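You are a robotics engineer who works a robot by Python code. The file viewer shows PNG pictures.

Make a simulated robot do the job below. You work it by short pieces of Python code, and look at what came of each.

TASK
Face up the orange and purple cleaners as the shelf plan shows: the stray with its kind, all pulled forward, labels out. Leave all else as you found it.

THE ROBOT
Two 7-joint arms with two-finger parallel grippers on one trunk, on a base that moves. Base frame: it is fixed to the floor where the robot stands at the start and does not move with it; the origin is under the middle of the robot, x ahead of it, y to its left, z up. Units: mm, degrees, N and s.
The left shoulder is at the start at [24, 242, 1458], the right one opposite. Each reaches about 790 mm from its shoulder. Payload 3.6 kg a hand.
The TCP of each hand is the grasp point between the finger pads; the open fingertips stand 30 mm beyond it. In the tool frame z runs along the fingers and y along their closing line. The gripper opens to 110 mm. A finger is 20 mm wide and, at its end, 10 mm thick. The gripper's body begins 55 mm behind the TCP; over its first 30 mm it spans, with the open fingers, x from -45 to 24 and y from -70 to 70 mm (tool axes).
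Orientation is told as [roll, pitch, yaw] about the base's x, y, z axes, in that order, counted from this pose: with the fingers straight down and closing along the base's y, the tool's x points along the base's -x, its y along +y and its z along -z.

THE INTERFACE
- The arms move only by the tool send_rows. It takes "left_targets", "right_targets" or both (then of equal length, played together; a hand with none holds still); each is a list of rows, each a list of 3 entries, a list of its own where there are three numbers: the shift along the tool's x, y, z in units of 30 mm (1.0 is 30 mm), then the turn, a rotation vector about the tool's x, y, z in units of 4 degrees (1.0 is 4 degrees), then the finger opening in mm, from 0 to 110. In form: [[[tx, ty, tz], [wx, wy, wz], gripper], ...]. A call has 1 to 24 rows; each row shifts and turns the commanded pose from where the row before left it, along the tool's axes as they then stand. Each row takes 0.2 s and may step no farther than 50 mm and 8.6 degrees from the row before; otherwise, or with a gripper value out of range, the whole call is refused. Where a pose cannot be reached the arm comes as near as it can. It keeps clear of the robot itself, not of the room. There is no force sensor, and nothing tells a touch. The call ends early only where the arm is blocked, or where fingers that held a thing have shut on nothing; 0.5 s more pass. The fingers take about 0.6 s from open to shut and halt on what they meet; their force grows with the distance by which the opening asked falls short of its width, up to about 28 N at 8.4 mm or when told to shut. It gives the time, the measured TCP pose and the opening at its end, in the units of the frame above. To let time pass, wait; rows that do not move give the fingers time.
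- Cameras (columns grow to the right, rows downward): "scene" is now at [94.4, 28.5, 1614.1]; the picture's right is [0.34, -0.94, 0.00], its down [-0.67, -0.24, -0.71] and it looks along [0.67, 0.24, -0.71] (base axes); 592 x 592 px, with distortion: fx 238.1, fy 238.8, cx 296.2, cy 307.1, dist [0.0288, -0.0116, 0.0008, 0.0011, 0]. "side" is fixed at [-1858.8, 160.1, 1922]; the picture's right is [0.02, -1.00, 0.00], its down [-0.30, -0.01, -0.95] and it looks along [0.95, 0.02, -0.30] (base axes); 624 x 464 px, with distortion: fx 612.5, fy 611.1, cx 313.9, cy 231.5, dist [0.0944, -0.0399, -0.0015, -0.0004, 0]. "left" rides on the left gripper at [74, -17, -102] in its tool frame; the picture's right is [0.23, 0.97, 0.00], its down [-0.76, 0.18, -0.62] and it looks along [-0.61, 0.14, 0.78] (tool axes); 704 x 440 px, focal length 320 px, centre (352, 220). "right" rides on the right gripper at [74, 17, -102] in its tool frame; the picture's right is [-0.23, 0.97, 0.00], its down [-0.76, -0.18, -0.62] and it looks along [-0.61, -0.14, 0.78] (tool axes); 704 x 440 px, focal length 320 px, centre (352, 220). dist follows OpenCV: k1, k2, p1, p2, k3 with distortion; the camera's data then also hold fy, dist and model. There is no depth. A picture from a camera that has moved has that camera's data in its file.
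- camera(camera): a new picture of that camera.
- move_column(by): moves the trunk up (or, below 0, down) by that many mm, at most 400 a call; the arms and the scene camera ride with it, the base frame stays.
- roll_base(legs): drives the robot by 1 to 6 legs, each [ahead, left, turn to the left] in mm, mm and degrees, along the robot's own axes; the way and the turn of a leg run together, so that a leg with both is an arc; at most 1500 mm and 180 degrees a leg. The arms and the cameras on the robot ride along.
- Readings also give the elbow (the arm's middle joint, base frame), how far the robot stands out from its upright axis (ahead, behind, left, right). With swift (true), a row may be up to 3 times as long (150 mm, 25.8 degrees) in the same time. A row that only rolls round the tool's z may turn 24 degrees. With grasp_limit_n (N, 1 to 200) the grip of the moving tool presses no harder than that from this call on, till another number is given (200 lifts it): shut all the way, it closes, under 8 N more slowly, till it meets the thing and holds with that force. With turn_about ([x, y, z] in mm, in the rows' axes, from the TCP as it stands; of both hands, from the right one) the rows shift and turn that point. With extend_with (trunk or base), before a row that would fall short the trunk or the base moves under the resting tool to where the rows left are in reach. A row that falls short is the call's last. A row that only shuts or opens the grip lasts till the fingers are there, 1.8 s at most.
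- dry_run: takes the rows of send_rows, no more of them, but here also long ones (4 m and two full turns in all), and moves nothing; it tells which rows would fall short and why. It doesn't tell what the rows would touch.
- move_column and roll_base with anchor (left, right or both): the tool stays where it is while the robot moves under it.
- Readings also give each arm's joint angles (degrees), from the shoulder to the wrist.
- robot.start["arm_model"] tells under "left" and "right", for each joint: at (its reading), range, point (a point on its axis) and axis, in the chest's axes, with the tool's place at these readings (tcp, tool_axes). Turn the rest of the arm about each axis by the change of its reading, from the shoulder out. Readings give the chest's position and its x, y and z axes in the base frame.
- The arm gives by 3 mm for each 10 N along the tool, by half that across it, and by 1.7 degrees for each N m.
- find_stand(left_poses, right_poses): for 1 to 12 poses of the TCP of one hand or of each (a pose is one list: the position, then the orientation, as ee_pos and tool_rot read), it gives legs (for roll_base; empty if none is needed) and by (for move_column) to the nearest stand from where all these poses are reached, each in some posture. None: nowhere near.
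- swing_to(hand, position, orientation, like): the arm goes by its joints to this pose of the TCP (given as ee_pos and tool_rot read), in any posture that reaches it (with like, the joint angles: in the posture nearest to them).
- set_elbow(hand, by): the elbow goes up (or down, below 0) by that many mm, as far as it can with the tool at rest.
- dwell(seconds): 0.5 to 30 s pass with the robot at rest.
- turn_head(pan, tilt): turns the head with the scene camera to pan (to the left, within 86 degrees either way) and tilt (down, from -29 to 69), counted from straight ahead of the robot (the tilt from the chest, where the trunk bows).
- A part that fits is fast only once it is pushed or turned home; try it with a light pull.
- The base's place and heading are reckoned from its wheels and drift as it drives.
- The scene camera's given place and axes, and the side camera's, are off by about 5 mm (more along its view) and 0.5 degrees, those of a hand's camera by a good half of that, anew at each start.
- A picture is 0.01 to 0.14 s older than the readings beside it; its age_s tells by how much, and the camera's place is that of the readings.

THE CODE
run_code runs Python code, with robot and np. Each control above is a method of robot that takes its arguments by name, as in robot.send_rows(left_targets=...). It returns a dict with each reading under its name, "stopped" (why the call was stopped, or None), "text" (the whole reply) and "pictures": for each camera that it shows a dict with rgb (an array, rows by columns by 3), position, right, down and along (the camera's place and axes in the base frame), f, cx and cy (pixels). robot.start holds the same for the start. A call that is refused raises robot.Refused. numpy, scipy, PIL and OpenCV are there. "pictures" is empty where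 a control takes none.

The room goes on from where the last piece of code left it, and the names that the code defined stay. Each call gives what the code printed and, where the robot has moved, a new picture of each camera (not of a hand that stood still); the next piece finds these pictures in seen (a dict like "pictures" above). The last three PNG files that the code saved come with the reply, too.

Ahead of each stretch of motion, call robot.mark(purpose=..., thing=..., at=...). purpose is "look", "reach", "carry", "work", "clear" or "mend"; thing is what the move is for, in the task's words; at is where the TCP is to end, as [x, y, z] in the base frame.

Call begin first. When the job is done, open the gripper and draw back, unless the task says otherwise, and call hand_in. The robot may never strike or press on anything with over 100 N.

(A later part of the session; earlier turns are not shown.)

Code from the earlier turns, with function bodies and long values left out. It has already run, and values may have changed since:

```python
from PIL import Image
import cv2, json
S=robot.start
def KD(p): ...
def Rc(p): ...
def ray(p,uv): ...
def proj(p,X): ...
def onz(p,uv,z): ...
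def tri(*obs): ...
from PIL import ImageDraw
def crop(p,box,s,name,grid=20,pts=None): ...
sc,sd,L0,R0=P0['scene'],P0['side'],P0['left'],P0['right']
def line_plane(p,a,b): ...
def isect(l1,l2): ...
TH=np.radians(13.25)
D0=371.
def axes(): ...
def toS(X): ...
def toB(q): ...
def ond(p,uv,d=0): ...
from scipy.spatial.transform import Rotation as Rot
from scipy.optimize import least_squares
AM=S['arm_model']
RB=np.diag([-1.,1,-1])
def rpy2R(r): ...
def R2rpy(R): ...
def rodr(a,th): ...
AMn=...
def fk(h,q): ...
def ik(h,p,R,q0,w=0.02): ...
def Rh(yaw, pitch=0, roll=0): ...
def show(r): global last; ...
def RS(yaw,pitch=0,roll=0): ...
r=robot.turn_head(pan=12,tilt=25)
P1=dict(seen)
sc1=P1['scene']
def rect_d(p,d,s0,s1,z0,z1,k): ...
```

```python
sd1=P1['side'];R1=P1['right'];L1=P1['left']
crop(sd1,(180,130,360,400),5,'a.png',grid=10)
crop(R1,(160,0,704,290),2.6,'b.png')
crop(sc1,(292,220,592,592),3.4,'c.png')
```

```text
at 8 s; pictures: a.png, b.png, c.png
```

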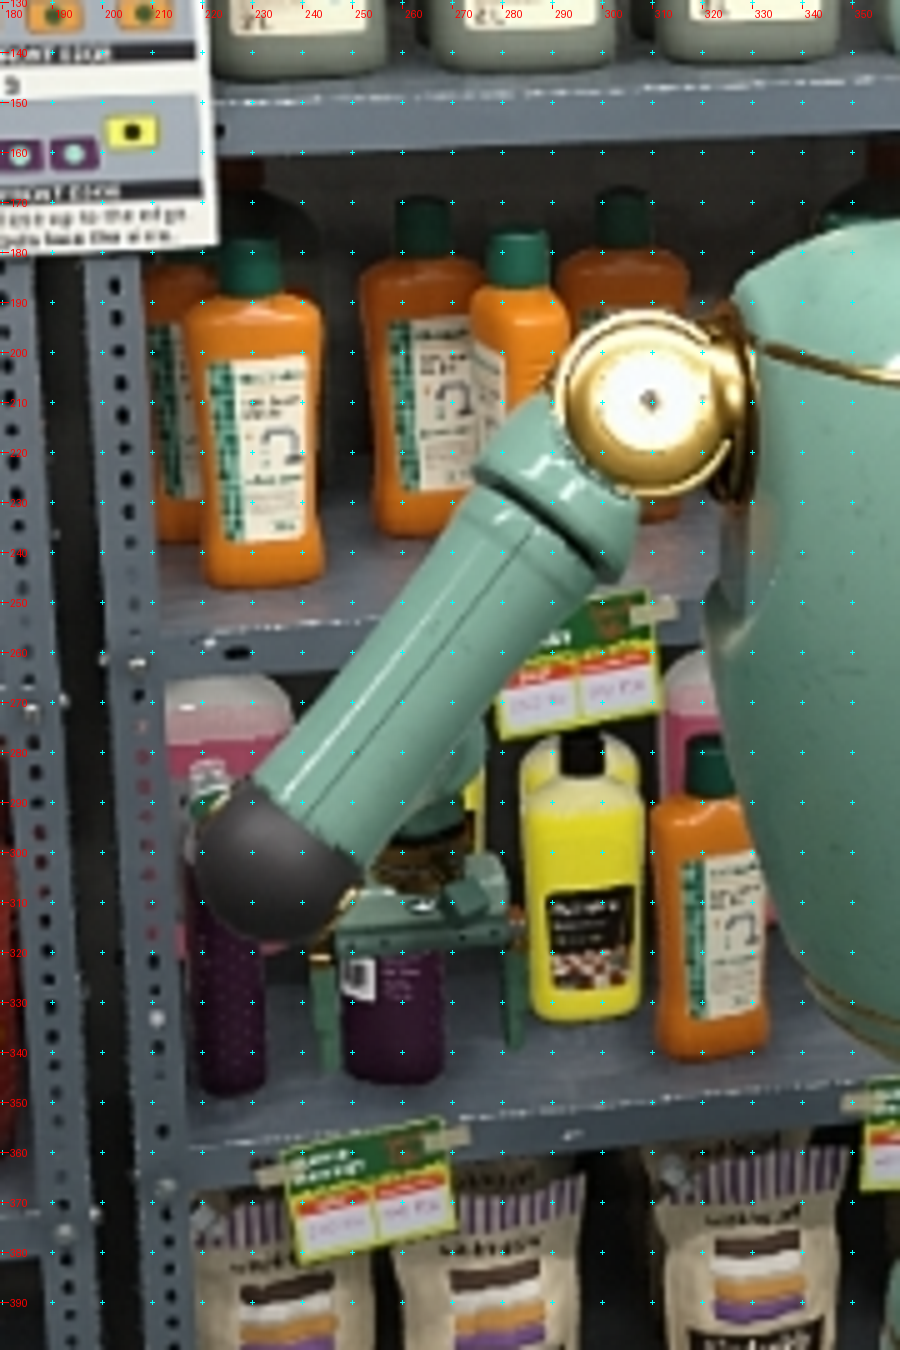

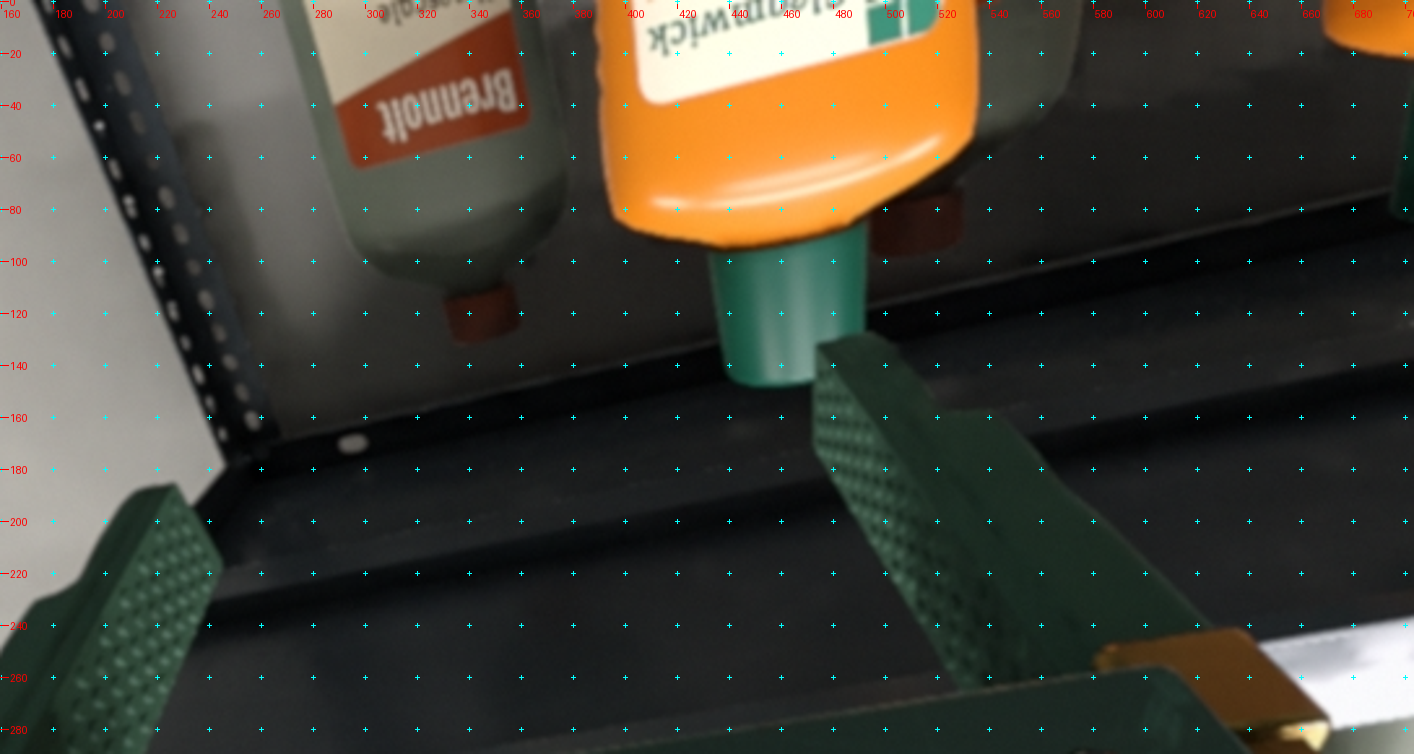

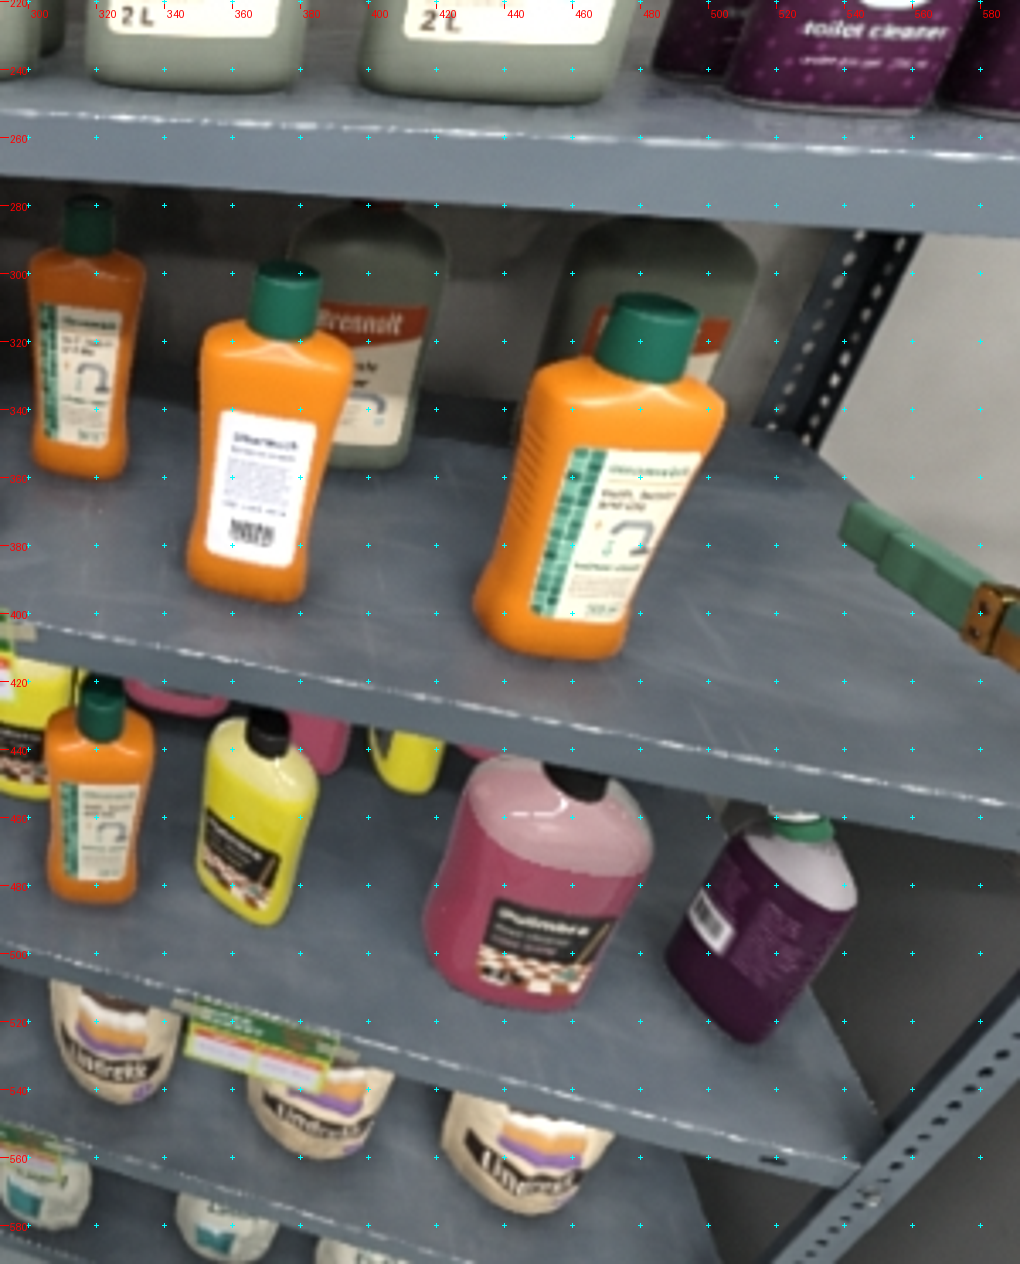

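```python
PAR={};PRI={};OBS=[];VIEW={};EXTRA=[]
def par(n,v,sig=None):
    PAR[n]=np.atleast_1d(np.array(v,float))
    if sig is not None: PRI[n]=(PAR[n].copy(),np.array(sig,float)*np.ones(len(PAR[n])))
for c,k in(('scene',1),('side',1),('left',.6),('right',.6)): par('cam_'+c,np.zeros(6),k*np.array([.4,.4,.4,4,4,7]))
par('st0',[0,0,0],[50,.1,3]);par('st1',[0,0,0],[50,50,3])
EXTRA.append(lambda P:(P['st1']-P['st0'])/np.array([6,6,.5]))
def view(n,p,cam,st): VIEW[n]=(p,cam,st)
view('sc0',sc,'scene','st0');view('sd',sd1,'side','st0');view('L0',L0,'left','st0');view('R0',R0,'right','st0')
view('sc1',sc1,'scene','st1');view('L1',L1,'left','st1');view('R1',R1,'right','st1')
def Rz(a): return rodr([0,0,1],np.radians(a))
RBS=Rz(-13.25)
def B2W(P,st):
    c=P[st];R=Rz(c[2]);return R@RBS,R@np.array([-D0,0,0])+np.array([c[0],c[1],0])
def camW(P,v):
    p,cam,st=VIEW[v] if isinstance(v,str) else v
    e=P['cam_'+cam];R0_=Rc(p).T;U,_,Vt=np.linalg.svd(R0_);R0_=U@Vt
    R=R0_@Rot.from_rotvec(np.radians(e[:3])).as_matrix();o=p['position']+R0_@e[3:]
    A,b=B2W(P,st);R=A@R
    q=dict(p);q.update(position=A@o+b,right=R[:,0],down=R[:,1],along=R[:,2],R=R);return q
def norm_uv(p,uv):
    K,D=KD(p);return cv2.undistortPointsIter(np.array([[uv]],float),K,D,None,None,(3,100,1e-9))[0,0]
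def ob(fn,sig=.7,**vs):
    for v,uv in vs.items(): OBS.append(('p',v,fn,norm_uv(VIEW[v][0],uv),sig,uv))
def obl(fn,v,uvs,sig=.6,dirn=(0,1,0)):
    for uv in uvs: OBS.append(('l',v,(fn,np.array(dirn,float)),norm_uv(VIEW[v][0],uv),sig,uv))
def resid(P,obs):
    C={};out=[]
    for k,v,fn,x,sig,uv in obs:
        if v not in C: C[v]=camW(P,v)
        c=C[v]
        if k=='p':
            X=(np.array(fn(P))-c['position'])@c['R'];out.append((X[:2]/X[2]-x)*c['f']/sig)
        else:
            X=(np.array(fn[0](P))-c['position'])@c['R'];n=np.cross(X,fn[1]@c['R']);out.append(np.array([(n[:2]@x+n[2])/np.hypot(*n[:2])*c['f']/sig]))
    return out
def solve(names=None,obs=None,verbose=True):
    names=names or list(PAR);obs=obs or OBS
    idx=np.cumsum([0]+[len(PAR[n]) for n in names])
    def un(x):
        P=dict(PAR)
        for i,n in enumerate(names):P[n]=x[idx[i]:idx[i+1]]
        return P
    def f(x):
        P=un(x);return np.concatenate(resid(P,obs)+[(P[n]-PRI[n][0])/PRI[n][1] for n in names if n in PRI]+[e(P) for e in EXTRA])
    r=least_squares(f,np.concatenate([PAR[n] for n in names]),loss='soft_l1',f_scale=2,x_scale='jac',max_nfev=25)
    PAR.update(un(r.x));sdv=np.sqrt(np.diag(np.linalg.pinv(r.jac.T@r.jac)))
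    if verbose:
        for i,n in enumerate(names):
            if not n.startswith('_'): print(n,np.round(PAR[n],2).tolist(),'+-',sdv[idx[i]:idx[i+1]])
        for o,e in zip(obs,resid(PAR,obs)):
            if np.linalg.norm(e)>3: print('  big',o[1],o[5],e*o[4])
        print('rms',np.sqrt(np.mean(r.fun**2)))
par('z',[740,1165,1548,38])
e3=lambda P:[0,0,P['z'][0]-1.5];e4=lambda P:[0,0,P['z'][1]-1.5];e5=lambda P:[0,0,P['z'][2]-1.5]
b5=lambda P:[0,0,P['z'][2]-P['z'][3]];b4=lambda P:[0,0,P['z'][1]-P['z'][3]]
obl(e4,'sc0',[(131,346),(285,362),(400,375),(488,385.5),(546,392.5)]);obl(e5,'sc0',[(17,154.5),(152,158),(265,161.5)]);obl(b5,'sc0',[(20,186),(270,198.5),(570,210.7)]);obl(b4,'sc0',[(330,375.5),(420,385.5),(520,397.5)])
obl(e3,'sc0',[(256,426.5),(356,439.5),(451,451)])
obl(e4,'sc1',[(188,383.3),(238,393),(320,408),(377,418.5),(450,431.5),(536,446.5)]);obl(e5,'sc1',[(267,250.5),(340,254.3),(456,259.5),(562,264.3)]);obl(b5,'sc1',[(180,263.5),(400,278),(580,288.7)]);obl(b4,'sc1',[(355,429.5),(440,442.5)])
obl(e3,'sc1',[(205,473.7),(286,497),(434,536),(500,552.5)])
obl(e3,'L0',[(70,126),(260,127),(357,127.3),(516,128)],1);obl(e4,'R0',[(145,251),(270,194),(407,133.5),(491,94.5)],1)
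obl(e4,'sd',[(222,257.3),(250,254.8),(465,239.3)]);obl(e3,'sd',[(225,357),(300,352),(335,349),(455,334.7)]);obl(e5,'sd',[(230,150),(300,147.3),(345,145.7)]);obl(b5,'sd',[(240,161),(340,156.5)])
def pt(n,x0,d=None,sig=.7,**vs):
    par('_'+n,x0,[1e3 if d is None else d,1e3,1e3]);ob(lambda P:P['_'+n],sig,**vs)
pt('slot4L',[0,440,1150],.5,sc0=(124.5,349.5),sc1=(190.3,388),sd=(226.7,260))
pt('slot4R',[0,-490,1150],.5,sc0=(561.5,398.5),sd=(468.7,243),R0=(116,256.5))
pt('slot3R',[0,-490,725],.5,sc0=(462,456),sd=(462.5,339),sc1=(519,560.7))
pt('slot3L',[0,440,725],.5,L0=(490,120.5),sc1=(211,478))
pt('bolt4L',[-4,530,1140],3,sc0=(96,350),sc1=(172,385.3),sd=(207,262.3))
pt('bolt3L',[-4,530,715],3,L0=(546,113.5),sc1=(185.3,472.5),sd=(213,366.5),L1=(398,269))
pt('bolt3R',[-4,-560,715],3,sc1=(547.5,571.5),sd=(479,340))
pt('t4TL',[-2,260,1165],2,sc0=(197,354.5),sc1=(249.3,395))
pt('t4TR',[-2,130,1175],2,sc0=(247.5,356),sc1=(293.8,398.7),R0=(573,63),sd=(309.5,247))
pt('t4BR',[-2,130,1080],4,sc0=(257,379.5),sc1=(295.3,425.5),R0=(517,47.5),sd=(312,271.7))
pt('t4BL',[-2,250,1080],4,sc1=(255.5,423),sd=(280,277.3))
pt('t3TL',[-2,440,740],2,sc1=(214.5,478.5),L0=(479,123.5),sd=(235.5,359.7))
pt('t3TR',[-2,300,740],2,sc1=(246,484),L0=(376,127.5),sd=(267.5,353))
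pt('t3BR',[-2,300,660],4,sc1=(252.5,502),L0=(364,98),sd=(271.3,375.5))
pt('plTL',[-6,670,1750],3,sc1=(36,138),sd=(154,91.5));pt('plTR',[-6,460,1750],3,sc1=(126,131.5),sd=(219,91));pt('plBR',[-6,460,1450],3,sc1=(164,290),sd=(223.3,178.3));pt('plBL',[-6,670,1450],3,sc1=(90,283),sd=(161.5,181))
# orange bottle: height, label half width, label depth, label z0,z1, back label half width, z0,z1
par('om',[256,35,25,35,170,31,35,165],[20,10,4,20,20,10,20,20])
def bpt(b,key,lev=1):
    def fn(P):
        H,w,dd,z0,z1,w2,y0,y1=P['om'];x=P[b]
        l={'cap':(0,0,H),'TL':(-dd,w,z1),'TR':(-dd,-w,z1),'BR':(-dd,-w,z0),'BL':(-dd,w,z0),'tl':(dd,-w2,y1),'tr':(dd,w2,y1),'br':(dd,w2,y0),'bl':(dd,-w2,y0)}[key]
        a=np.radians(x[2]);c,s=np.cos(a),np.sin(a)
        return [x[0]+c*l[0]-s*l[1],x[1]+s*l[0]+c*l[1],P['z'][lev]+l[2]]
    return fn
def bob(b,v,lev=1,sig=.7,**k):
    for key,uv in k.items(): ob(bpt(b,key,lev),sig,**{v:uv})
for b,x in dict(A1=(125,425,0),A2=(235,435,0),B1=(105,220,-70),B2=(225,235,0),C=(220,115,0),D=(90,-40,180),E=(88,-252,10),F=(90,70,10)).items(): par(b,x,[100,100,30])
bob('A1','sc1',cap=(205,282.5),TL=(193.3,313.7),TR=(217.7,315.3),BR=(221.5,356.9),BL=(203,355.5))
bob('A1','sc0',cap=(98,211),TL=(99,260.5),TR=(132,260.5),BR=(157,310),BL=(134,309.5))
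bob('A1','sd',cap=(229,178),TL=(221.3,201.5),TR=(239.5,200.7),BR=(240.7,237.3),BL=(224,238))
bob('A2','sc1',cap=(216,269));bob('A2','sc0',TR=(147.5,231.5),BR=(166,279));bob('A2','sd',TL=(209.5,194.3),BL=(212.5,229.5))
bob('B1','sc1',cap=(272,289.3),tl=(282.3,326),bl=(281.7,369));bob('B1','sc0',cap=(198,222),tl=(223,274),bl=(233,321));bob('B1','sd',cap=(283,176.3),TR=(280.5,201.5))
bob('B2','sc1',cap=(265.3,274.7),TL=(254.3,304.6),BL=(259.5,343));bob('B2','sd',cap=(264.3,169.5),TL=(257.3,193.3),BL=(259,228))
bob('C','sc1',cap=(317.8,278.3),TL=(302.7,308.6),TR=(327,310.6),BR=(322.8,351.4),BL=(304,349));bob('C','sc0',TL=(253.5,243),TR=(285,245.3),BR=(284.5,293),BL=(263,291.5));bob('C','sd',cap=(304.3,167.7))
bob('D','sc1',cap=(376.3,298.7),tl=(356.3,340.1),tr=(384.7,343.5),br=(377,386.9),bl=(351.5,383));bob('D','sc0',br=(343.7,335.3),bl=(316,332.5));bob('D','R0',sig=1.5,bl=(451,188),br=(395,205))
bob('E','sc1',cap=(484.5,309.7),TL=(459.5,351.1),TR=(498.5,352.3),BR=(474,402.7),BL=(447,400.3));bob('E','sc0',cap=(489,242),TR=(490.7,295.3),BR=(447,346),BL=(424,345));bob('E','R1',sig=2,TR=(406,42),TL=(520,9));bob('E','R0',sig=1.5,BL=(276,248))
bob('F','sc1',0,cap=(322,421.5),TL=(309,449.5),TR=(332.5,450.5),BR=(328,478.5),BL=(310,477.3));bob('F','sc0',0,TL=(275.5,390),TR=(299.5,389.3),BR=(297,409.5),BL=(279.3,409.5));bob('F','sd',0,cap=(322,277.7),TL=(315.7,301.3),BL=(316.3,333.5),BR=(331.5,332))
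import time;t0=time.time();solve();print(time.time()-t0)
for n in PAR:
    if n[0]=='_':print(n,PAR[n])
```

```text
cam_scene [0.2, -0.21, -0.03, 0.42, 5.64, -11.91] +- [0.1 0.1 0.1 2.1 2.  1.4]
cam_side [-0.15, 0.18, 0.24, 0.58, -0.56, -1.64] +- [0.1 0.1 0.1 3.8 3.8 5.5]
cam_left [-0.05, -0.05, 0.16, -0.18, 0.31, -3.3] +- [0.2 0.2 0.2 2.  1.9 2.9]
cam_right [0.27, -0.04, 0.21, -0.8, -4.65, 2.98] +- [0.2 0.2 0.2 1.9 2.4 1.5]
st0 [0.05, -0.0, 0.33] +- [1.5 0.1 0.2]
st1 [0.32, 2.44, 0.99] +- [1.8 0.6 0.2]
z [735.06, 1156.98, 1549.07, 38.9] +- [2.9 2.  1.8 0.5]
om [271.26, 33.8, 26.8, 40.26, 183.35, 31.42, 43.93, 177.92] +- [1.5 0.5 1.  1.5 1.5 0.6 2.8 2.2]
A1 [111.29, 424.08, 3.93] +- [1.7 2.6 1.5]
A2 [233.91, 459.98, -2.25] +- [2.8 3.1 3.7]
B1 [96.04, 223.69, -78.98] +- [2.3 2.4 2.4]
B2 [214.23, 280.81, 6.88] +- [3.7 3.1 4.8]
C [211.56, 121.19, -0.41] +- [2.  2.3 1.9]
D [83.52, -32.1, 177.4] +- [2.5 2.1 1.6]
E [82.4, -250.32, 8.36] +- [1.7 2.1 1.3]
F [80.06, 75.73, 8.23] +- [1.6 2.3 1.4]
  big sc1 (355, 429.5) [-4.5]
  big sd (225, 357) [2.]
  big sc1 (172, 385.3) [-3.5  0.5]
  big sc1 (185.3, 472.5) [6.9 4.2]
  big sc1 (295.3, 425.5) [1.4 1.7]
  big sc0 (157, 310) [ 2.7 -0.3]
  big sc0 (166, 279) [ 2.8 -0.2]
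  big sc0 (233, 321) [ 2.1 -0.3]
  big sc1 (459.5, 351.1) [3.1 0.1]
  big sc0 (447, 346) [ 4.  -0.8]
  big sc0 (424, 345) [-4.6  0.7]
rms 1.2362137429532838
7.469146966934204
_slot4L [   0.1  453.1 1140.7]
_slot4R [  -0.2 -506.1 1135.7]
_slot3R [   0.  -506.1  713.7]
_slot3L [ -0.  457.1 714.5]
_bolt4L [  -3.9  523.  1138.1]
_bolt3L [ -7.2 527.4 710.5]
_bolt3R [  -4.5 -578.4  702.7]
_t4TL [  -2.1  267.  1155.8]
_t4TR [  -2.5  144.5 1171. ]
_t4BR [  -2.   134.8 1068.9]
_t4BL [  -3.1  256.6 1054.7]
_t3TL [ -1.9 438.8 727.4]
_t3TR [ -2.3 312.9 741.9]
_t3BR [ -3.8 301.1 641. ]
_plTL [  -8.7  662.  1749.6]
_plTR [  -5.7  450.1 1749.8]
_plBR [  -7.3  452.2 1447.5]
_plBL [  -8.7  662.9 1448.8]
at 8 s; pictures: none, as the robot has not moved
```

```python
bad=[(355,429.5),(172,385.3),(185.3,472.5),(424,345),(459.5,351.1),(479,340)]
OBS[:]=[o for o in OBS if o[5] not in bad]
OBS[:]=[(o[:4]+(2.5,)+o[5:]) if o[5] in [(157,310),(166,279),(447,346),(233,321)] else o for o in OBS]
solve()
def W(v): return camW(PAR,v)
def rect_plane(c,o,u,v,ur,vr,k,grid=10):
    uu=np.arange(ur[0],ur[1],1/k);vv=np.arange(vr[1],vr[0],-1/k)
    U,V=np.meshgrid(uu,vv);X=np.array(o)+U[...,None]*np.array(u)+V[...,None]*np.array(v)
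    uv=proj(c,X.reshape(-1,3)).reshape(*U.shape,2).astype(np.float32)
    im=Image.fromarray(cv2.remap(c['rgb'],uv[...,0],uv[...,1],cv2.INTER_CUBIC));d=ImageDraw.Draw(im)
    for a in range(-(-ur[0]//grid)*grid,ur[1],grid):
        for b in range(-(-vr[0]//grid)*grid,vr[1],grid):
            x,y=(a-ur[0])*k,(vr[1]-b)*k;d.line([x-1,y,x+1,y],fill='cyan');d.line([x,y-1,x,y+1],fill='cyan')
            if b%(2*grid)==0:d.text((0,y-5),str(b),fill='red')
        if a%(2*grid)==0:d.text((x-6,0),str(a),fill='red')
    return np.array(im)
def face(c,x,z,k=3,w=75,h=(-20,300)):
    o=np.array([x[0],x[1],z]);n=o-c['position'];n[2]=0;n/=np.linalg.norm(n)
    print('view yaw',round(np.degrees(np.arctan2(n[1],n[0])),1))
    return rect_plane(c,o,[n[1],-n[0],0],[0,0,1],(-w,w),h,k)
Z3,Z4,Z5=PAR['z'][:3]
Image.fromarray(np.hstack([face(W('sc1'),PAR['D'],Z4),face(W('sc1'),PAR['B1'],Z4),face(W('R1'),PAR['E'],Z4),face(W('sd'),PAR['A1'],Z4)])).save('a.png')
Image.fromarray(rect_plane(W('sc1'),[0,0,Z3],[0,-1,0],[1,0,0],(-580,620),(-40,400),1.4,20)).save('b.png')
Image.fromarray(rect_plane(W('sd'),[0,0,0],[0,-1,0],[0,0,1],(-700,640),(620,1600),1.1,20)).save('c.png')
```

```text
cam_scene [0.16, -0.28, -0.03, 0.7, 5.63, -11.95] +- [0.1 0.1 0.1 2.2 2.  1.3]
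cam_side [-0.16, 0.18, 0.2, 0.64, -0.91, -1.14] +- [0.1 0.1 0.1 3.8 3.8 5.4]
cam_left [0.04, -0.1, 0.15, -0.07, -0.27, -0.92] +- [0.2 0.2 0.2 2.  1.8 2.8]
cam_right [0.32, -0.03, 0.23, -1.02, -4.73, 2.7] +- [0.3 0.2 0.2 1.9 2.4 1.5]
st0 [0.78, -0.0, 0.36] +- [1.5 0.1 0.2]
st1 [1.5, 2.53, 0.92] +- [1.8 0.6 0.2]
z [735.62, 1157.68, 1548.96, 38.69] +- [2.9 2.1 1.8 0.5]
om [270.34, 34.2, 27.03, 39.25, 182.41, 31.42, 42.73, 176.81] +- [1.5 0.4 1.  1.5 1.5 0.6 2.9 2.2]
A1 [112.04, 424.45, 4.87] +- [1.7 2.6 1.5]
A2 [234.81, 459.94, -0.32] +- [3.  3.2 3.5]
B1 [96.72, 224.02, -77.79] +- [2.3 2.4 2.4]
B2 [215.26, 280.9, 7.45] +- [3.6 3.1 4.7]
C [212.12, 121.47, -0.55] +- [2.  2.3 1.9]
D [84.44, -31.81, 177.42] +- [2.6 2.1 1.6]
E [82.49, -249.72, 10.38] +- [1.8 2.1 1.7]
F [80.65, 76.05, 8.3] +- [1.6 2.3 1.4]
  big sd (225, 357) [1.9]
  big sc1 (295.3, 425.5) [1.4 1.8]
rms 0.8369861373202527
view yaw -6.8
view yaw 19.3
view yaw 14.9
view yaw -3.6
at 8 s; pictures: a.png, b.png, c.png
```

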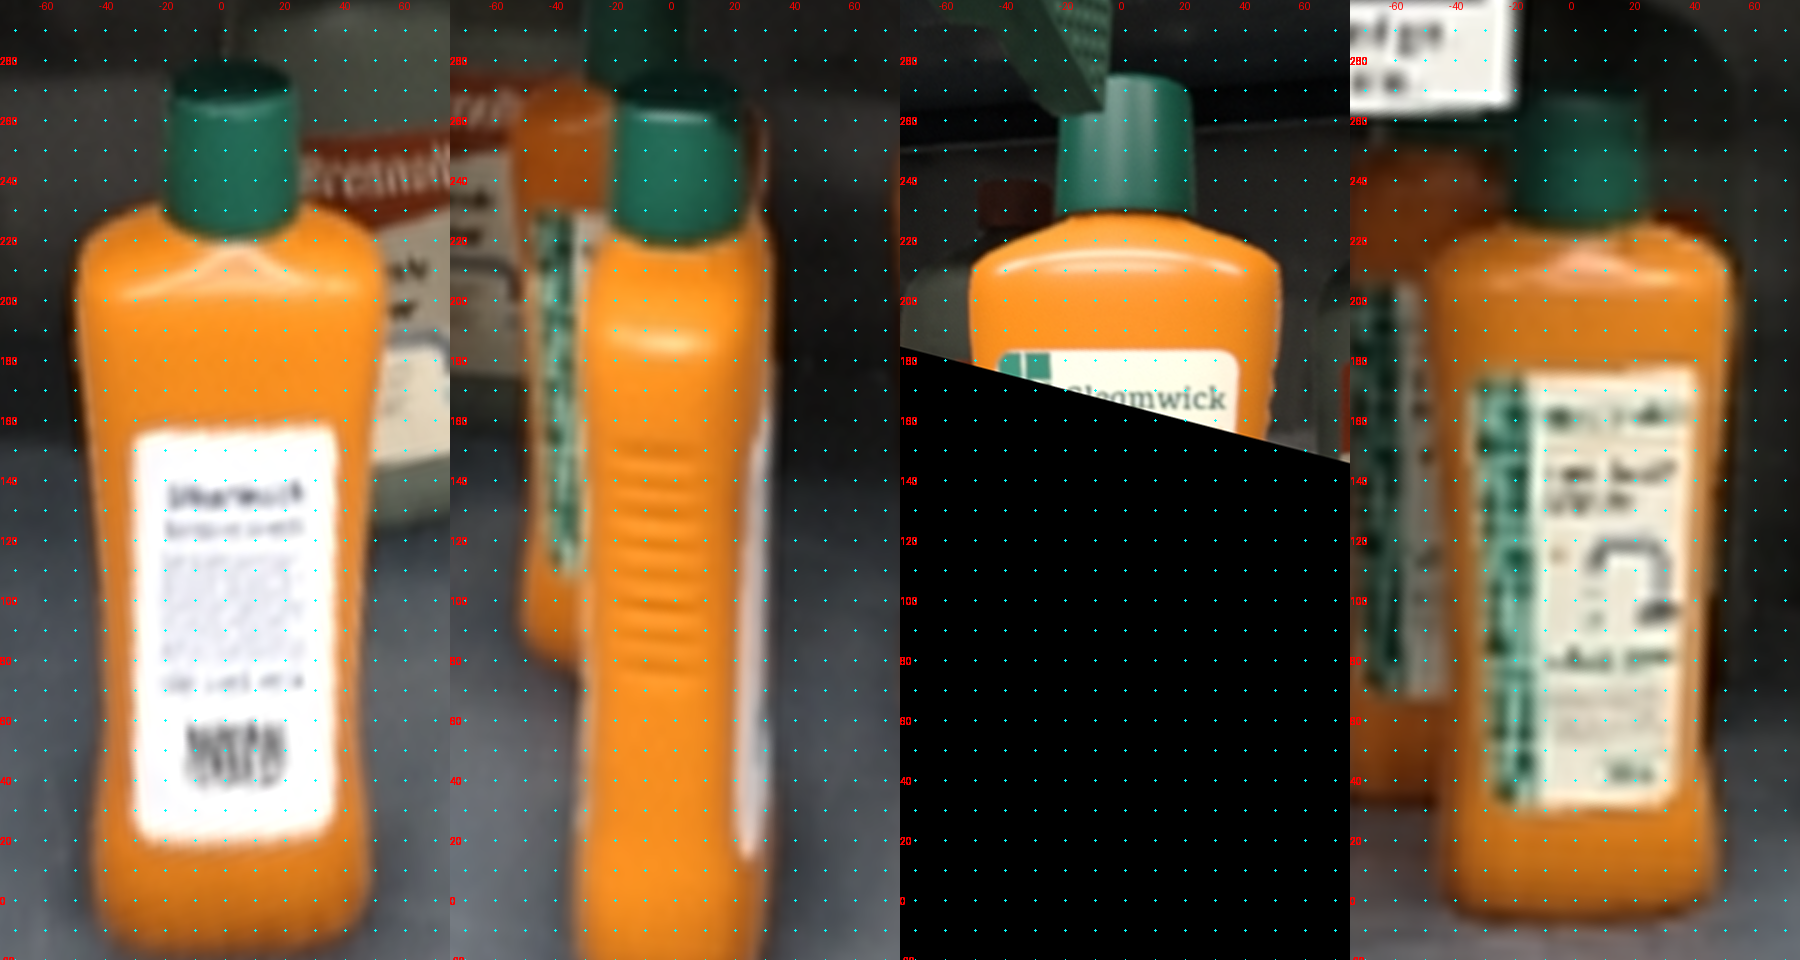

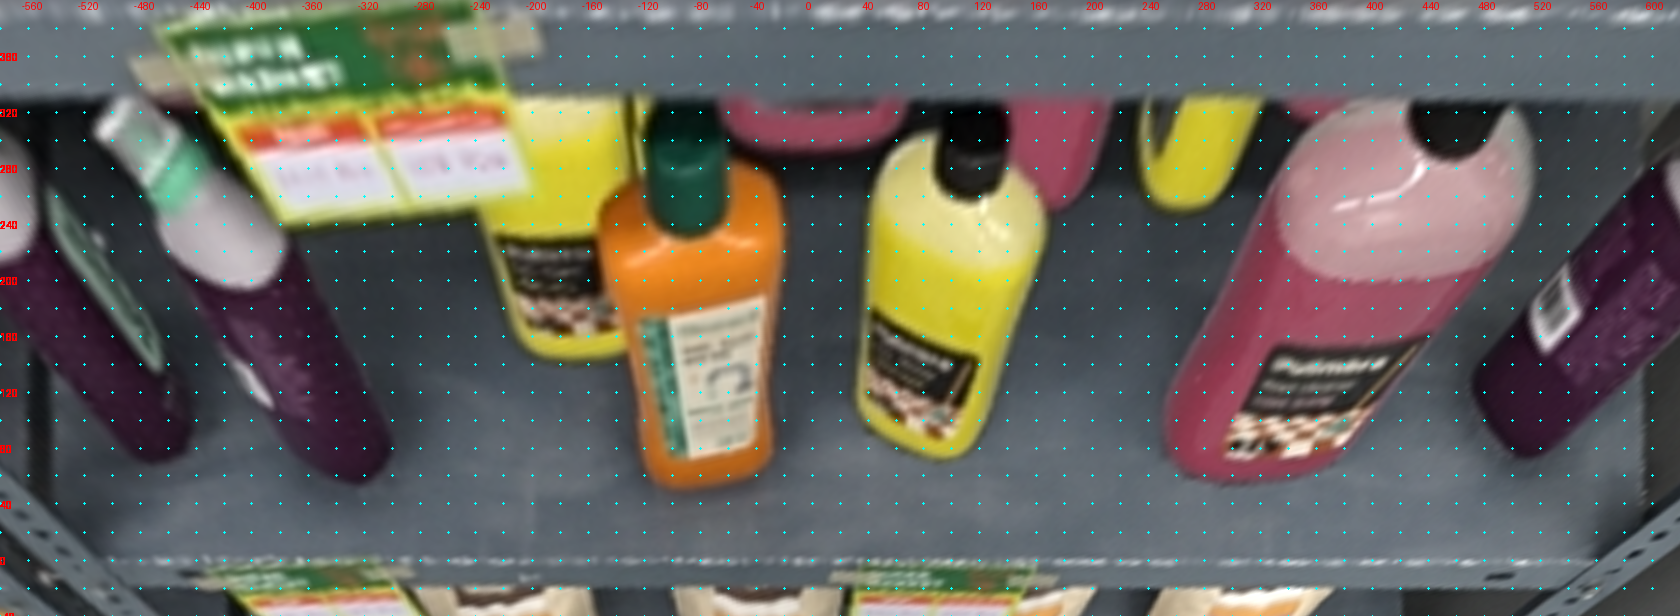

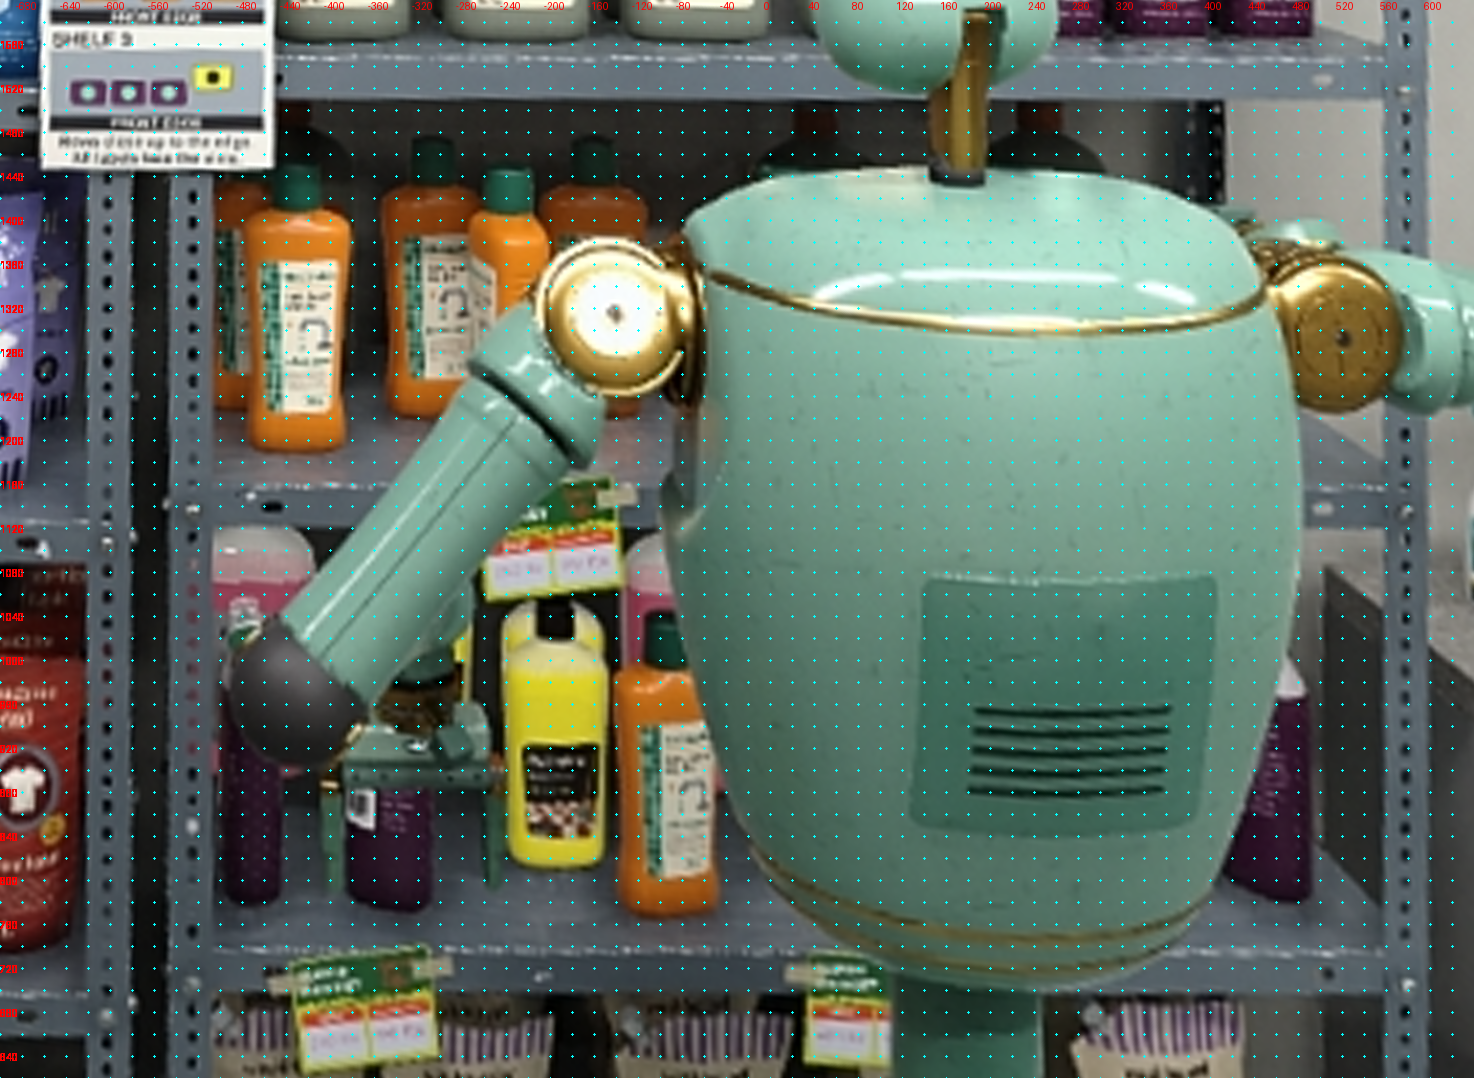

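```python
ST='st1'
def w2b(p,R=None):
    A,b=B2W(PAR,ST);q=A.T@(np.array(p,float)-b)
    return q if R is None else (q,A.T@R)
def b2w(p,R=None):
    A,b=B2W(PAR,ST);q=A@np.array(p,float)+b
    return q if R is None else (q,A@R)
def ypr(R):
    z=R[:,2];yaw=np.degrees(np.arctan2(z[1],z[0]));pit=-np.degrees(np.arcsin(z[2]))
    M=Rh(yaw,pit).T@R;return np.array([yaw,pit,np.degrees(np.arctan2(M[1,0],M[0,0]))])
def poseW(h,r=None):
    r=r or last;p,R=b2w(r[h+'_ee_pos'],rpy2R(r[h+'_tool_rot']));return np.r_[p,ypr(R)]
def show(r,hands=('left','right')):
    global last
    last=r
    print('stopped:',r['stopped'],'t',r['time'],'chestW',b2w(r['chest position']))
    for h in hands: print(' ',h,poseW(h,r),'grip',r[h+'_gripper_width'],'q',r[h+'_joint angles'],'elb',b2w(r[h+'_elbow']))
# ---- clearance model
def boxpts(x,y,z,st=10):
    g=[np.linspace(a,b,max(2,int((b-a)/st)+1)) for a,b in(x,y,z)]
    G=np.stack(np.meshgrid(*g,indexing='ij'),-1);m=np.ones(G.shape[:3],bool);m[1:-1,1:-1,1:-1]=False;return G[m]
def cylpts(r,z0,z1):
    return np.array([[r*np.cos(a),r*np.sin(a),z] for z in np.arange(z0,z1+1,12) for a in np.linspace(0,6.283,20)])
def handpts(h,w):
    sg=-1 if h=='left' else 1
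    f=np.vstack([boxpts((-10,10),(w/2,w/2+10),(5,30),5),boxpts((-12,12),(w/2,w/2+15),(-55,5),6)])
    return dict(fing=np.vstack([f,f*[1,-1,1]]),body=np.vstack([boxpts((-45,24),(-70,70),(-112,-55)),cylpts(42,-150,-112),cylpts(50,-235,-150)]),cam=boxpts((30,100),(sg*17-24,sg*17+24),(-140,-88)))
def sdbox(P,c,hs,yaw=0,rr=0):
    q=np.abs((P-c)@Rz(yaw))-np.array(hs);q[:,:2]+=rr
    d2=np.linalg.norm(np.maximum(q[:,:2],0),axis=1)+np.minimum(q[:,:2].max(1),0)-rr
    e=np.c_[d2,q[:,2]];return np.linalg.norm(np.maximum(e,0),axis=1)+np.minimum(e.max(1),0)
def bx(d,s,z): return ([np.mean(d),np.mean(s),np.mean(z)],[(d[1]-d[0])/2,(s[1]-s[0])/2,(z[1]-z[0])/2],0,0)
FIX=dict(s5=[bx((0,450),(-600,1500),(1510,1549))],s4=[bx((0,450),(-600,1500),(1119,Z4))],s3=[bx((0,450),(-600,1500),(697,Z3))],postL=[bx((-4,40),(510,620),(0,2000))],postR=[bx((-4,40),(-598,-556),(0,2000))],plan=[bx((-9,-3),(450,662),(1447,1750))],tag=[bx((-4,0),(134,268),(1054,1171))])
def oshape(x,z): return [([x[0],x[1],z+108],[30.5,51.5,108],x[2],18),([x[0],x[1],z+220],[27,36,5],x[2],22),([x[0],x[1],z+248],[23,23,22],0,23)]
OBJ={b:oshape(PAR[b],Z3 if b=='F' else Z4) for b in ['A1','A2','B1','B2','C','D','E','F']}
def clear(h,poses,held=None,ign=(),thr=25):
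    best={}
    for i,x in enumerate(poses):
        R=Rh(*x[3:6]);hp=handpts(h,x[6])
        if held is not None: hp['held']=held
        for k,pp in hp.items():
            Pw=pp@R.T+x[:3]
            for n,sh in {**FIX,**OBJ}.items():
                if n in ign: continue
                d=min(sdbox(Pw,*b).min() for b in sh)
                if d<thr and d<best.get((k,n),(1e9,))[0]: best[(k,n)]=(round(float(d),1),i)
    print('  clearance',best)
def heldpts(name,x):
    out=[]
    for c,hs,yaw,rr in OBJ[name]:
        p=boxpts(*[(-a,a) for a in hs],st=8);lim=np.array(hs[:2])-rr
        cc=np.clip(p[:,:2],-lim,lim);v=p[:,:2]-cc;n=np.linalg.norm(v,axis=1,keepdims=True)
        p[:,:2]=cc+v*np.minimum(1,rr/np.maximum(n,1e-9));out.append(p@Rz(yaw).T+c)
    return (np.vstack(out)-x[:3])@Rh(*x[3:6])
# ---- paths: pose = d,s,z,yaw,pitch,roll,grip ; waypoint adds speed (mm a row)
CMD={}
def path(x0,wps,blend=25):
    X=[np.array(x0,float)]+[np.array(w[:7],float) for w in wps];T=[0]
    for a,b,w in zip(X,X[1:],wps):
        v=w[7];ang=np.linalg.norm(b[3:6]-a[3:6])
        T.append(T[-1]+max(np.linalg.norm(b[:3]-a[:3])/v,ang/min(7.5,v/4.5),.5))
    X=np.array(X);T=np.array(T);dt=.05
    tt=np.arange(-1,T[-1]+1+dt,dt);Y=np.stack([np.interp(tt,T,X[:,k]) for k in range(7)],1)
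    from scipy.ndimage import uniform_filter1d
    Y=uniform_filter1d(Y,21,axis=0,mode='nearest')
    n=int(np.ceil(T[-1]+1));ts=np.linspace(-.5,T[-1]+.5,n+1)[1:]
    out=np.stack([np.interp(ts,tt,Y[:,k]) for k in range(7)],1);out[-1]=X[-1];return out
def torows(x0,poses):
    rows=[];a=np.array(x0,float)
    for b in poses:
        Ra,Rb=Rh(*a[3:6]),Rh(*b[3:6])
        rows.append([(Ra.T@(b[:3]-a[:3])/30).tolist(),(np.degrees(Rot.from_matrix(Ra.T@Rb).as_rotvec())/4).tolist(),float(np.clip(b[6],0,110))]);a=b
    return rows
def go(h,wps,dry=False,held=None,ign=(),**kw):
    ps=path(CMD[h],wps);rows=torows(CMD[h],ps)
    if dry:
        clear(h,ps,held,ign);k=int(np.ceil(len(ps)/24));sub=list(ps[k-1::k]);sub[-1]=ps[-1]
        print('  rows',len(ps),robot.dry_run(**{h+'_targets':torows(CMD[h],sub)})['text']);return
    for i in range(0,len(rows),24):
        r=robot.send_rows(**{h+'_targets':rows[i:i+24]},**kw)
        CMD[h]=ps[min(i+24,len(ps))-1].copy()
        if r['stopped']: show(r,(h,));print(r['text']);raise RuntimeError('stopped')
    show(r,(h,));e=poseW(h)-CMD[h][:6];print('  err',e)
    if np.abs(e).max()>7: print(r['text']);raise RuntimeError('off')
    return r
def grip(h,w,n=1,**kw):
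    r=robot.send_rows(**{h+'_targets':[[[0,0,0],[0,0,0],w]]*n},**kw);CMD[h][6]=w;show(r,(h,));return r[h+'_gripper_width']
def mark(p,t,x): robot.mark(purpose=p,thing=t,at=np.round(w2b(x[:3]),1).tolist())
def poseB(x):
    p,R=w2b(x[:3],Rh(*x[3:6]));return p.tolist()+R2rpy(R).tolist()
ZC=Z4+251
for nm,x in dict(C=[212,121,ZC,12,0,0,70],B1=[97,224,ZC,-55,0,0,70],A1=[112,424,ZC,30,-5,0,70]).items():
    print(nm);clear('left',[np.array(x)])
Lp=[[212,121,ZC,12,0,0],[97,224,ZC,-55,0,0],[112,121,ZC,23,0,0],[215,281,ZC,0,0,0],[112,424,ZC,30,-5,0],[235,460,ZC,27,-5,0],[-40,100,ZC,12,0,0]]
Rp=[[82,-250,ZC,40,0,0],[45,283,ZC,30,0,0],[84,-32,ZC,70,0,0],[45,121,ZC,-15,0,0]]
print(robot.find_stand(left_poses=[poseB(x) for x in Lp],right_poses=[poseB(x) for x in Rp])['text'])
```

```text
C
  clearance {('fing', 'C'): (11.6, 0), ('body', 'C'): (20.9, 0), ('body', 'D'): (19.2, 0)}
B1
  clearance {('fing', 'B1'): (11.8, 0), ('body', 'plan'): (13.2, 0), ('body', 'A1'): (21.3, 0), ('body', 'B1'): (16.7, 0)}
A1
  clearance {('fing', 'A1'): (11.6, 0), ('body', 'plan'): (11.3, 0), ('body', 'A1'): (11.7, 0)}
code11:97: UserWarning: Gimbal lock detected. Setting third angle to zero since it is not possible to uniquely determine all angles.
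  print(robot.find_stand(left_poses=[poseB(x) for x in Lp],right_poses=[poseB(x) for x in Rp])['text'])
legs: [[150.0, 0.0, 0.0]]
by: -100.0
at 8 s; pictures: scene, side
```

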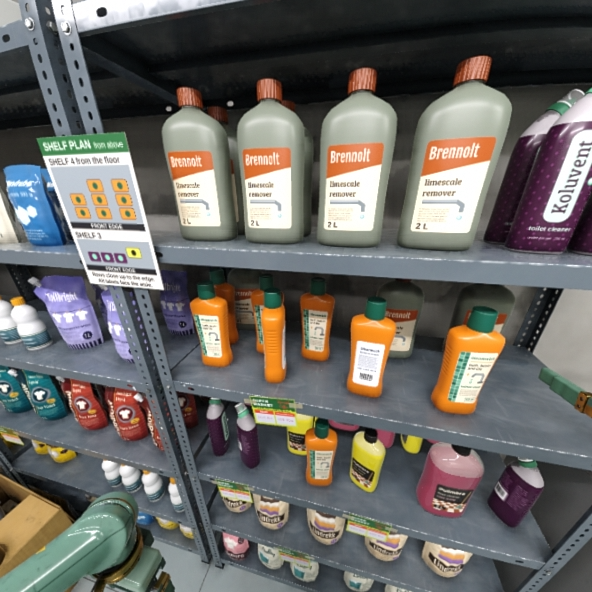

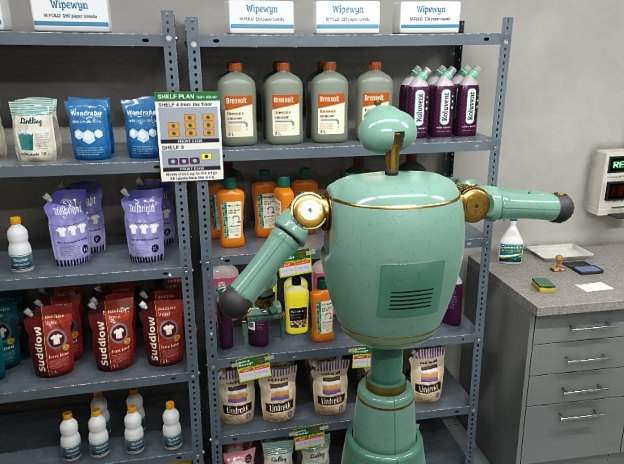

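```python
import warnings;warnings.filterwarnings('ignore')
def fs(h,x,sh=(0,0,0)):
    x=np.array(x,float);x[:3]-=sh
    r=robot.find_stand(**{h+'_poses':[poseB(x)]});return r['text'].replace('\n',' ')
for sh in [(50,50,0),(90,20,0),(90,50,-60)]:
    print(sh)
    for x in Lp: print('  L',np.array(x),fs('left',x,sh))
    for x in Rp: print('  R',np.array(x),fs('right',x,sh))
CMD['right']=np.r_[poseW('right'),110]
go('right',[[82,-250,ZC,40,0,0,70,40]],dry=True)
go('right',[[-60,0,ZC,30,0,0,70,40],[45,283,ZC,30,0,0,70,40]],dry=True)
```

```text
(50, 50, 0)
  L [ 212.   121.  1408.7   12.     0.     0. ] legs: [[75.0, 0.0, 0.0]] by: 0.0
  L [  97.   224.  1408.7  -55.     0.     0. ] legs: [] by: 0.0
  L [ 112.   121.  1408.7   23.     0.     0. ] legs: [] by: -100.0
  L [ 215.   281.  1408.7    0.     0.     0. ] legs: [[75.0, 0.0, 0.0]] by: 0.0
  L [ 112.   424.  1408.7   30.    -5.     0. ] legs: [] by: 0.0
  L [ 235.   460.  1408.7   27.    -5.     0. ] legs: [[75.0, 0.0, 0.0]] by: 0.0
  L [ -40.   100.  1408.7   12.     0.     0. ] legs: [] by: 0.0
  R [  82.  -250.  1408.7   40.     0.     0. ] legs: [] by: 0.0
  R [  45.   283.  1408.7   30.     0.     0. ] legs: [[0.0, 75.0, 0.0]] by: 0.0
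  R [  84.   -32.  1408.7   70.     0.     0. ] legs: [] by: -100.0
  R [  45.   121.  1408.7  -15.     0.     0. ] legs: [] by: 0.0
(90, 20, 0)
  L [ 212.   121.  1408.7   12.     0.     0. ] legs: [[0.0, -75.0, 0.0]] by: 0.0
  L [  97.   224.  1408.7  -55.     0.     0. ] legs: [] by: 0.0
  L [ 112.   121.  1408.7   23.     0.     0. ] legs: [] by: 0.0
  L [ 215.   281.  1408.7    0.     0.     0. ] legs: [] by: 0.0
  L [ 112.   424.  1408.7   30.    -5.     0. ] legs: [] by: 0.0
  L [ 235.   460.  1408.7   27.    -5.     0. ] legs: [[75.0, 0.0, 0.0]] by: 0.0
  L [ -40.   100.  1408.7   12.     0.     0. ] legs: [] by: 0.0
  R [  82.  -250.  1408.7   40.     0.     0. ] legs: [] by: 0.0
  R [  45.   283.  1408.7   30.     0.     0. ] legs: [[0.0, 75.0, 0.0]] by: 0.0
  R [  84.   -32.  1408.7   70.     0.     0. ] legs: [] by: 0.0
  R [  45.   121.  1408.7  -15.     0.     0. ] legs: [] by: 0.0
(90, 50, -60)
  L [ 212.   121.  1408.7   12.     0.     0. ] legs: [[75.0, 0.0, 0.0]] by: 0.0
  L [  97.   224.  1408.7  -55.     0.     0. ] legs: [] by: 0.0
  L [ 112.   121.  1408.7   23.     0.     0. ] legs: [] by: 0.0
  L [ 215.   281.  1408.7    0.     0.     0. ] legs: [] by: 0.0
  L [ 112.   424.  1408.7   30.    -5.     0. ] legs: [] by: 0.0
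  L [ 235.   460.  1408.7   27.    -5.     0. ] legs: [[75.0, 0.0, 0.0]] by: 0.0
  L [ -40.   100.  1408.7   12.     0.     0. ] legs: [] by: 0.0
  R [  82.  -250.  1408.7   40.     0.     0. ] legs: [] by: 0.0
  R [  45.   283.  1408.7   30.     0.     0. ] legs: [] by: 0.0
  R [  84.   -32.  1408.7   70.     0.     0. ] legs: [] by: 0.0
  R [  45.   121.  1408.7  -15.     0.     0. ] legs: [] by: 0.0
  clearance {('fing', 'E'): (11.1, 5), ('body', 'E'): (15.1, 6)}
  rows 7 every row is in reach
  clearance {('fing', 'B1'): (-2.5, 16), ('body', 'B1'): (20.8, 17)}
  rows 18 every row is in reach
at 8 s; pictures: scene, side
```

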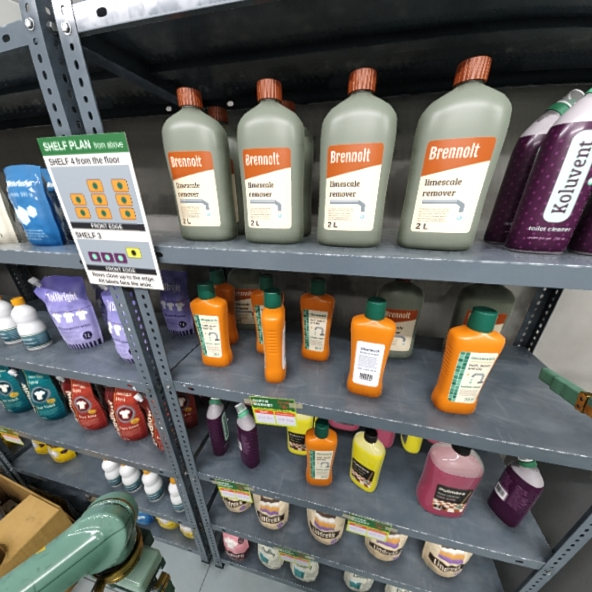

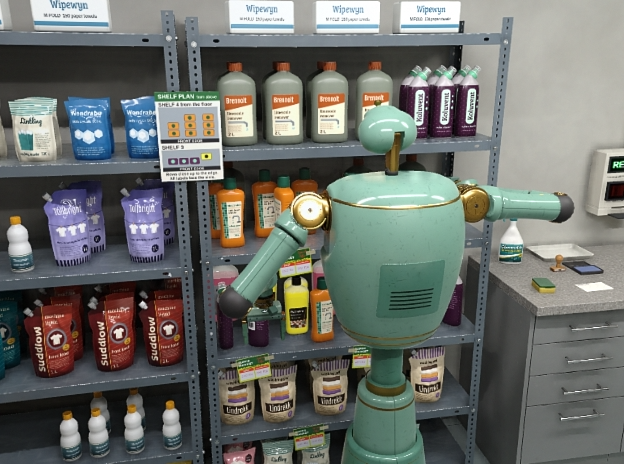

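```python
mark('reach','orange cleaners on shelf 4',poseW('left')[:3]+[70,40,-130])
r=robot.roll_base(legs=[[70,40,0]]);show(r)
r=robot.move_column(by=-130);show(r);print(r['text'])
```

```text
stopped: None t 9.3 chestW [-470.7   56.3 1457.2]
  left [-255.9  404.3 1000.3 -179.3   89.9 -180. ] grip 110.0 q [-22.9, 43.4, -7.6, 120.4, 67.4, -103.5, 57.9] elb [-523.8  510.4 1237.3]
  right [ -15.9 -296.3 1394.8    1.1   10.2    0. ] grip 110.1 q [-4.8, 82.8, 2.0, 137.7, 23.8, -56.3, 91.9] elb [-419.6 -493.7 1416.9]
stopped: None t 11.4 chestW [-457.9   56.  1327.2]
  left [-257.4  403.7  869.7   90.7   89.9   90. ] grip 110.0 q [-14.7, 63.1, -26.7, 122.5, 65.6, -84.9, 68.0] elb [-465.5  571.8 1171.7]
  right [ -18.5 -298.7 1265.5    1.1   10.1    0. ] grip 110.1 q [-1.3, 59.7, 12.3, 140.5, 39.1, -64.7, 63.9] elb [-413.3 -457.2 1174.9]
time: 11.4
left_ee_pos: [22.5, 421.7, 869.7]
left_tool_rot: [0.1, 0.0, 13.0]
left_gripper_width: 110.0
left_joint angles: [-14.7, 63.1, -26.7, 122.5, 65.6, -84.9, 68.0]
left_elbow: [-216.7, 541.4, 1171.7]
right_ee_pos: [405.9, -213.5, 1265.5]
right_tool_rot: [0.1, -79.9, 13.3]
right_gripper_width: 110.1
right_joint angles: [-1.3, 59.7, 12.3, 140.5, 39.1, -64.7, 63.9]
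right_elbow: [54.1, -452.7, 1174.9]
trunk travel left (down, up): [-441.0, 322.0]
robot x, y, heading: [-116.2, 34.9, 13.1]
stands out: [485.0, 304.0, 592.0, 593.0]
chest position: [-99.1, 39.2, 1327.2]
chest axes: [[0.9731, 0.2246, -0.0508], [-0.2249, 0.9744, 0.0], [0.0495, 0.0114, 0.9987]]
head pan, tilt: [12.0, 25.0]
at 11 s; pictures: scene, right, left, side
```

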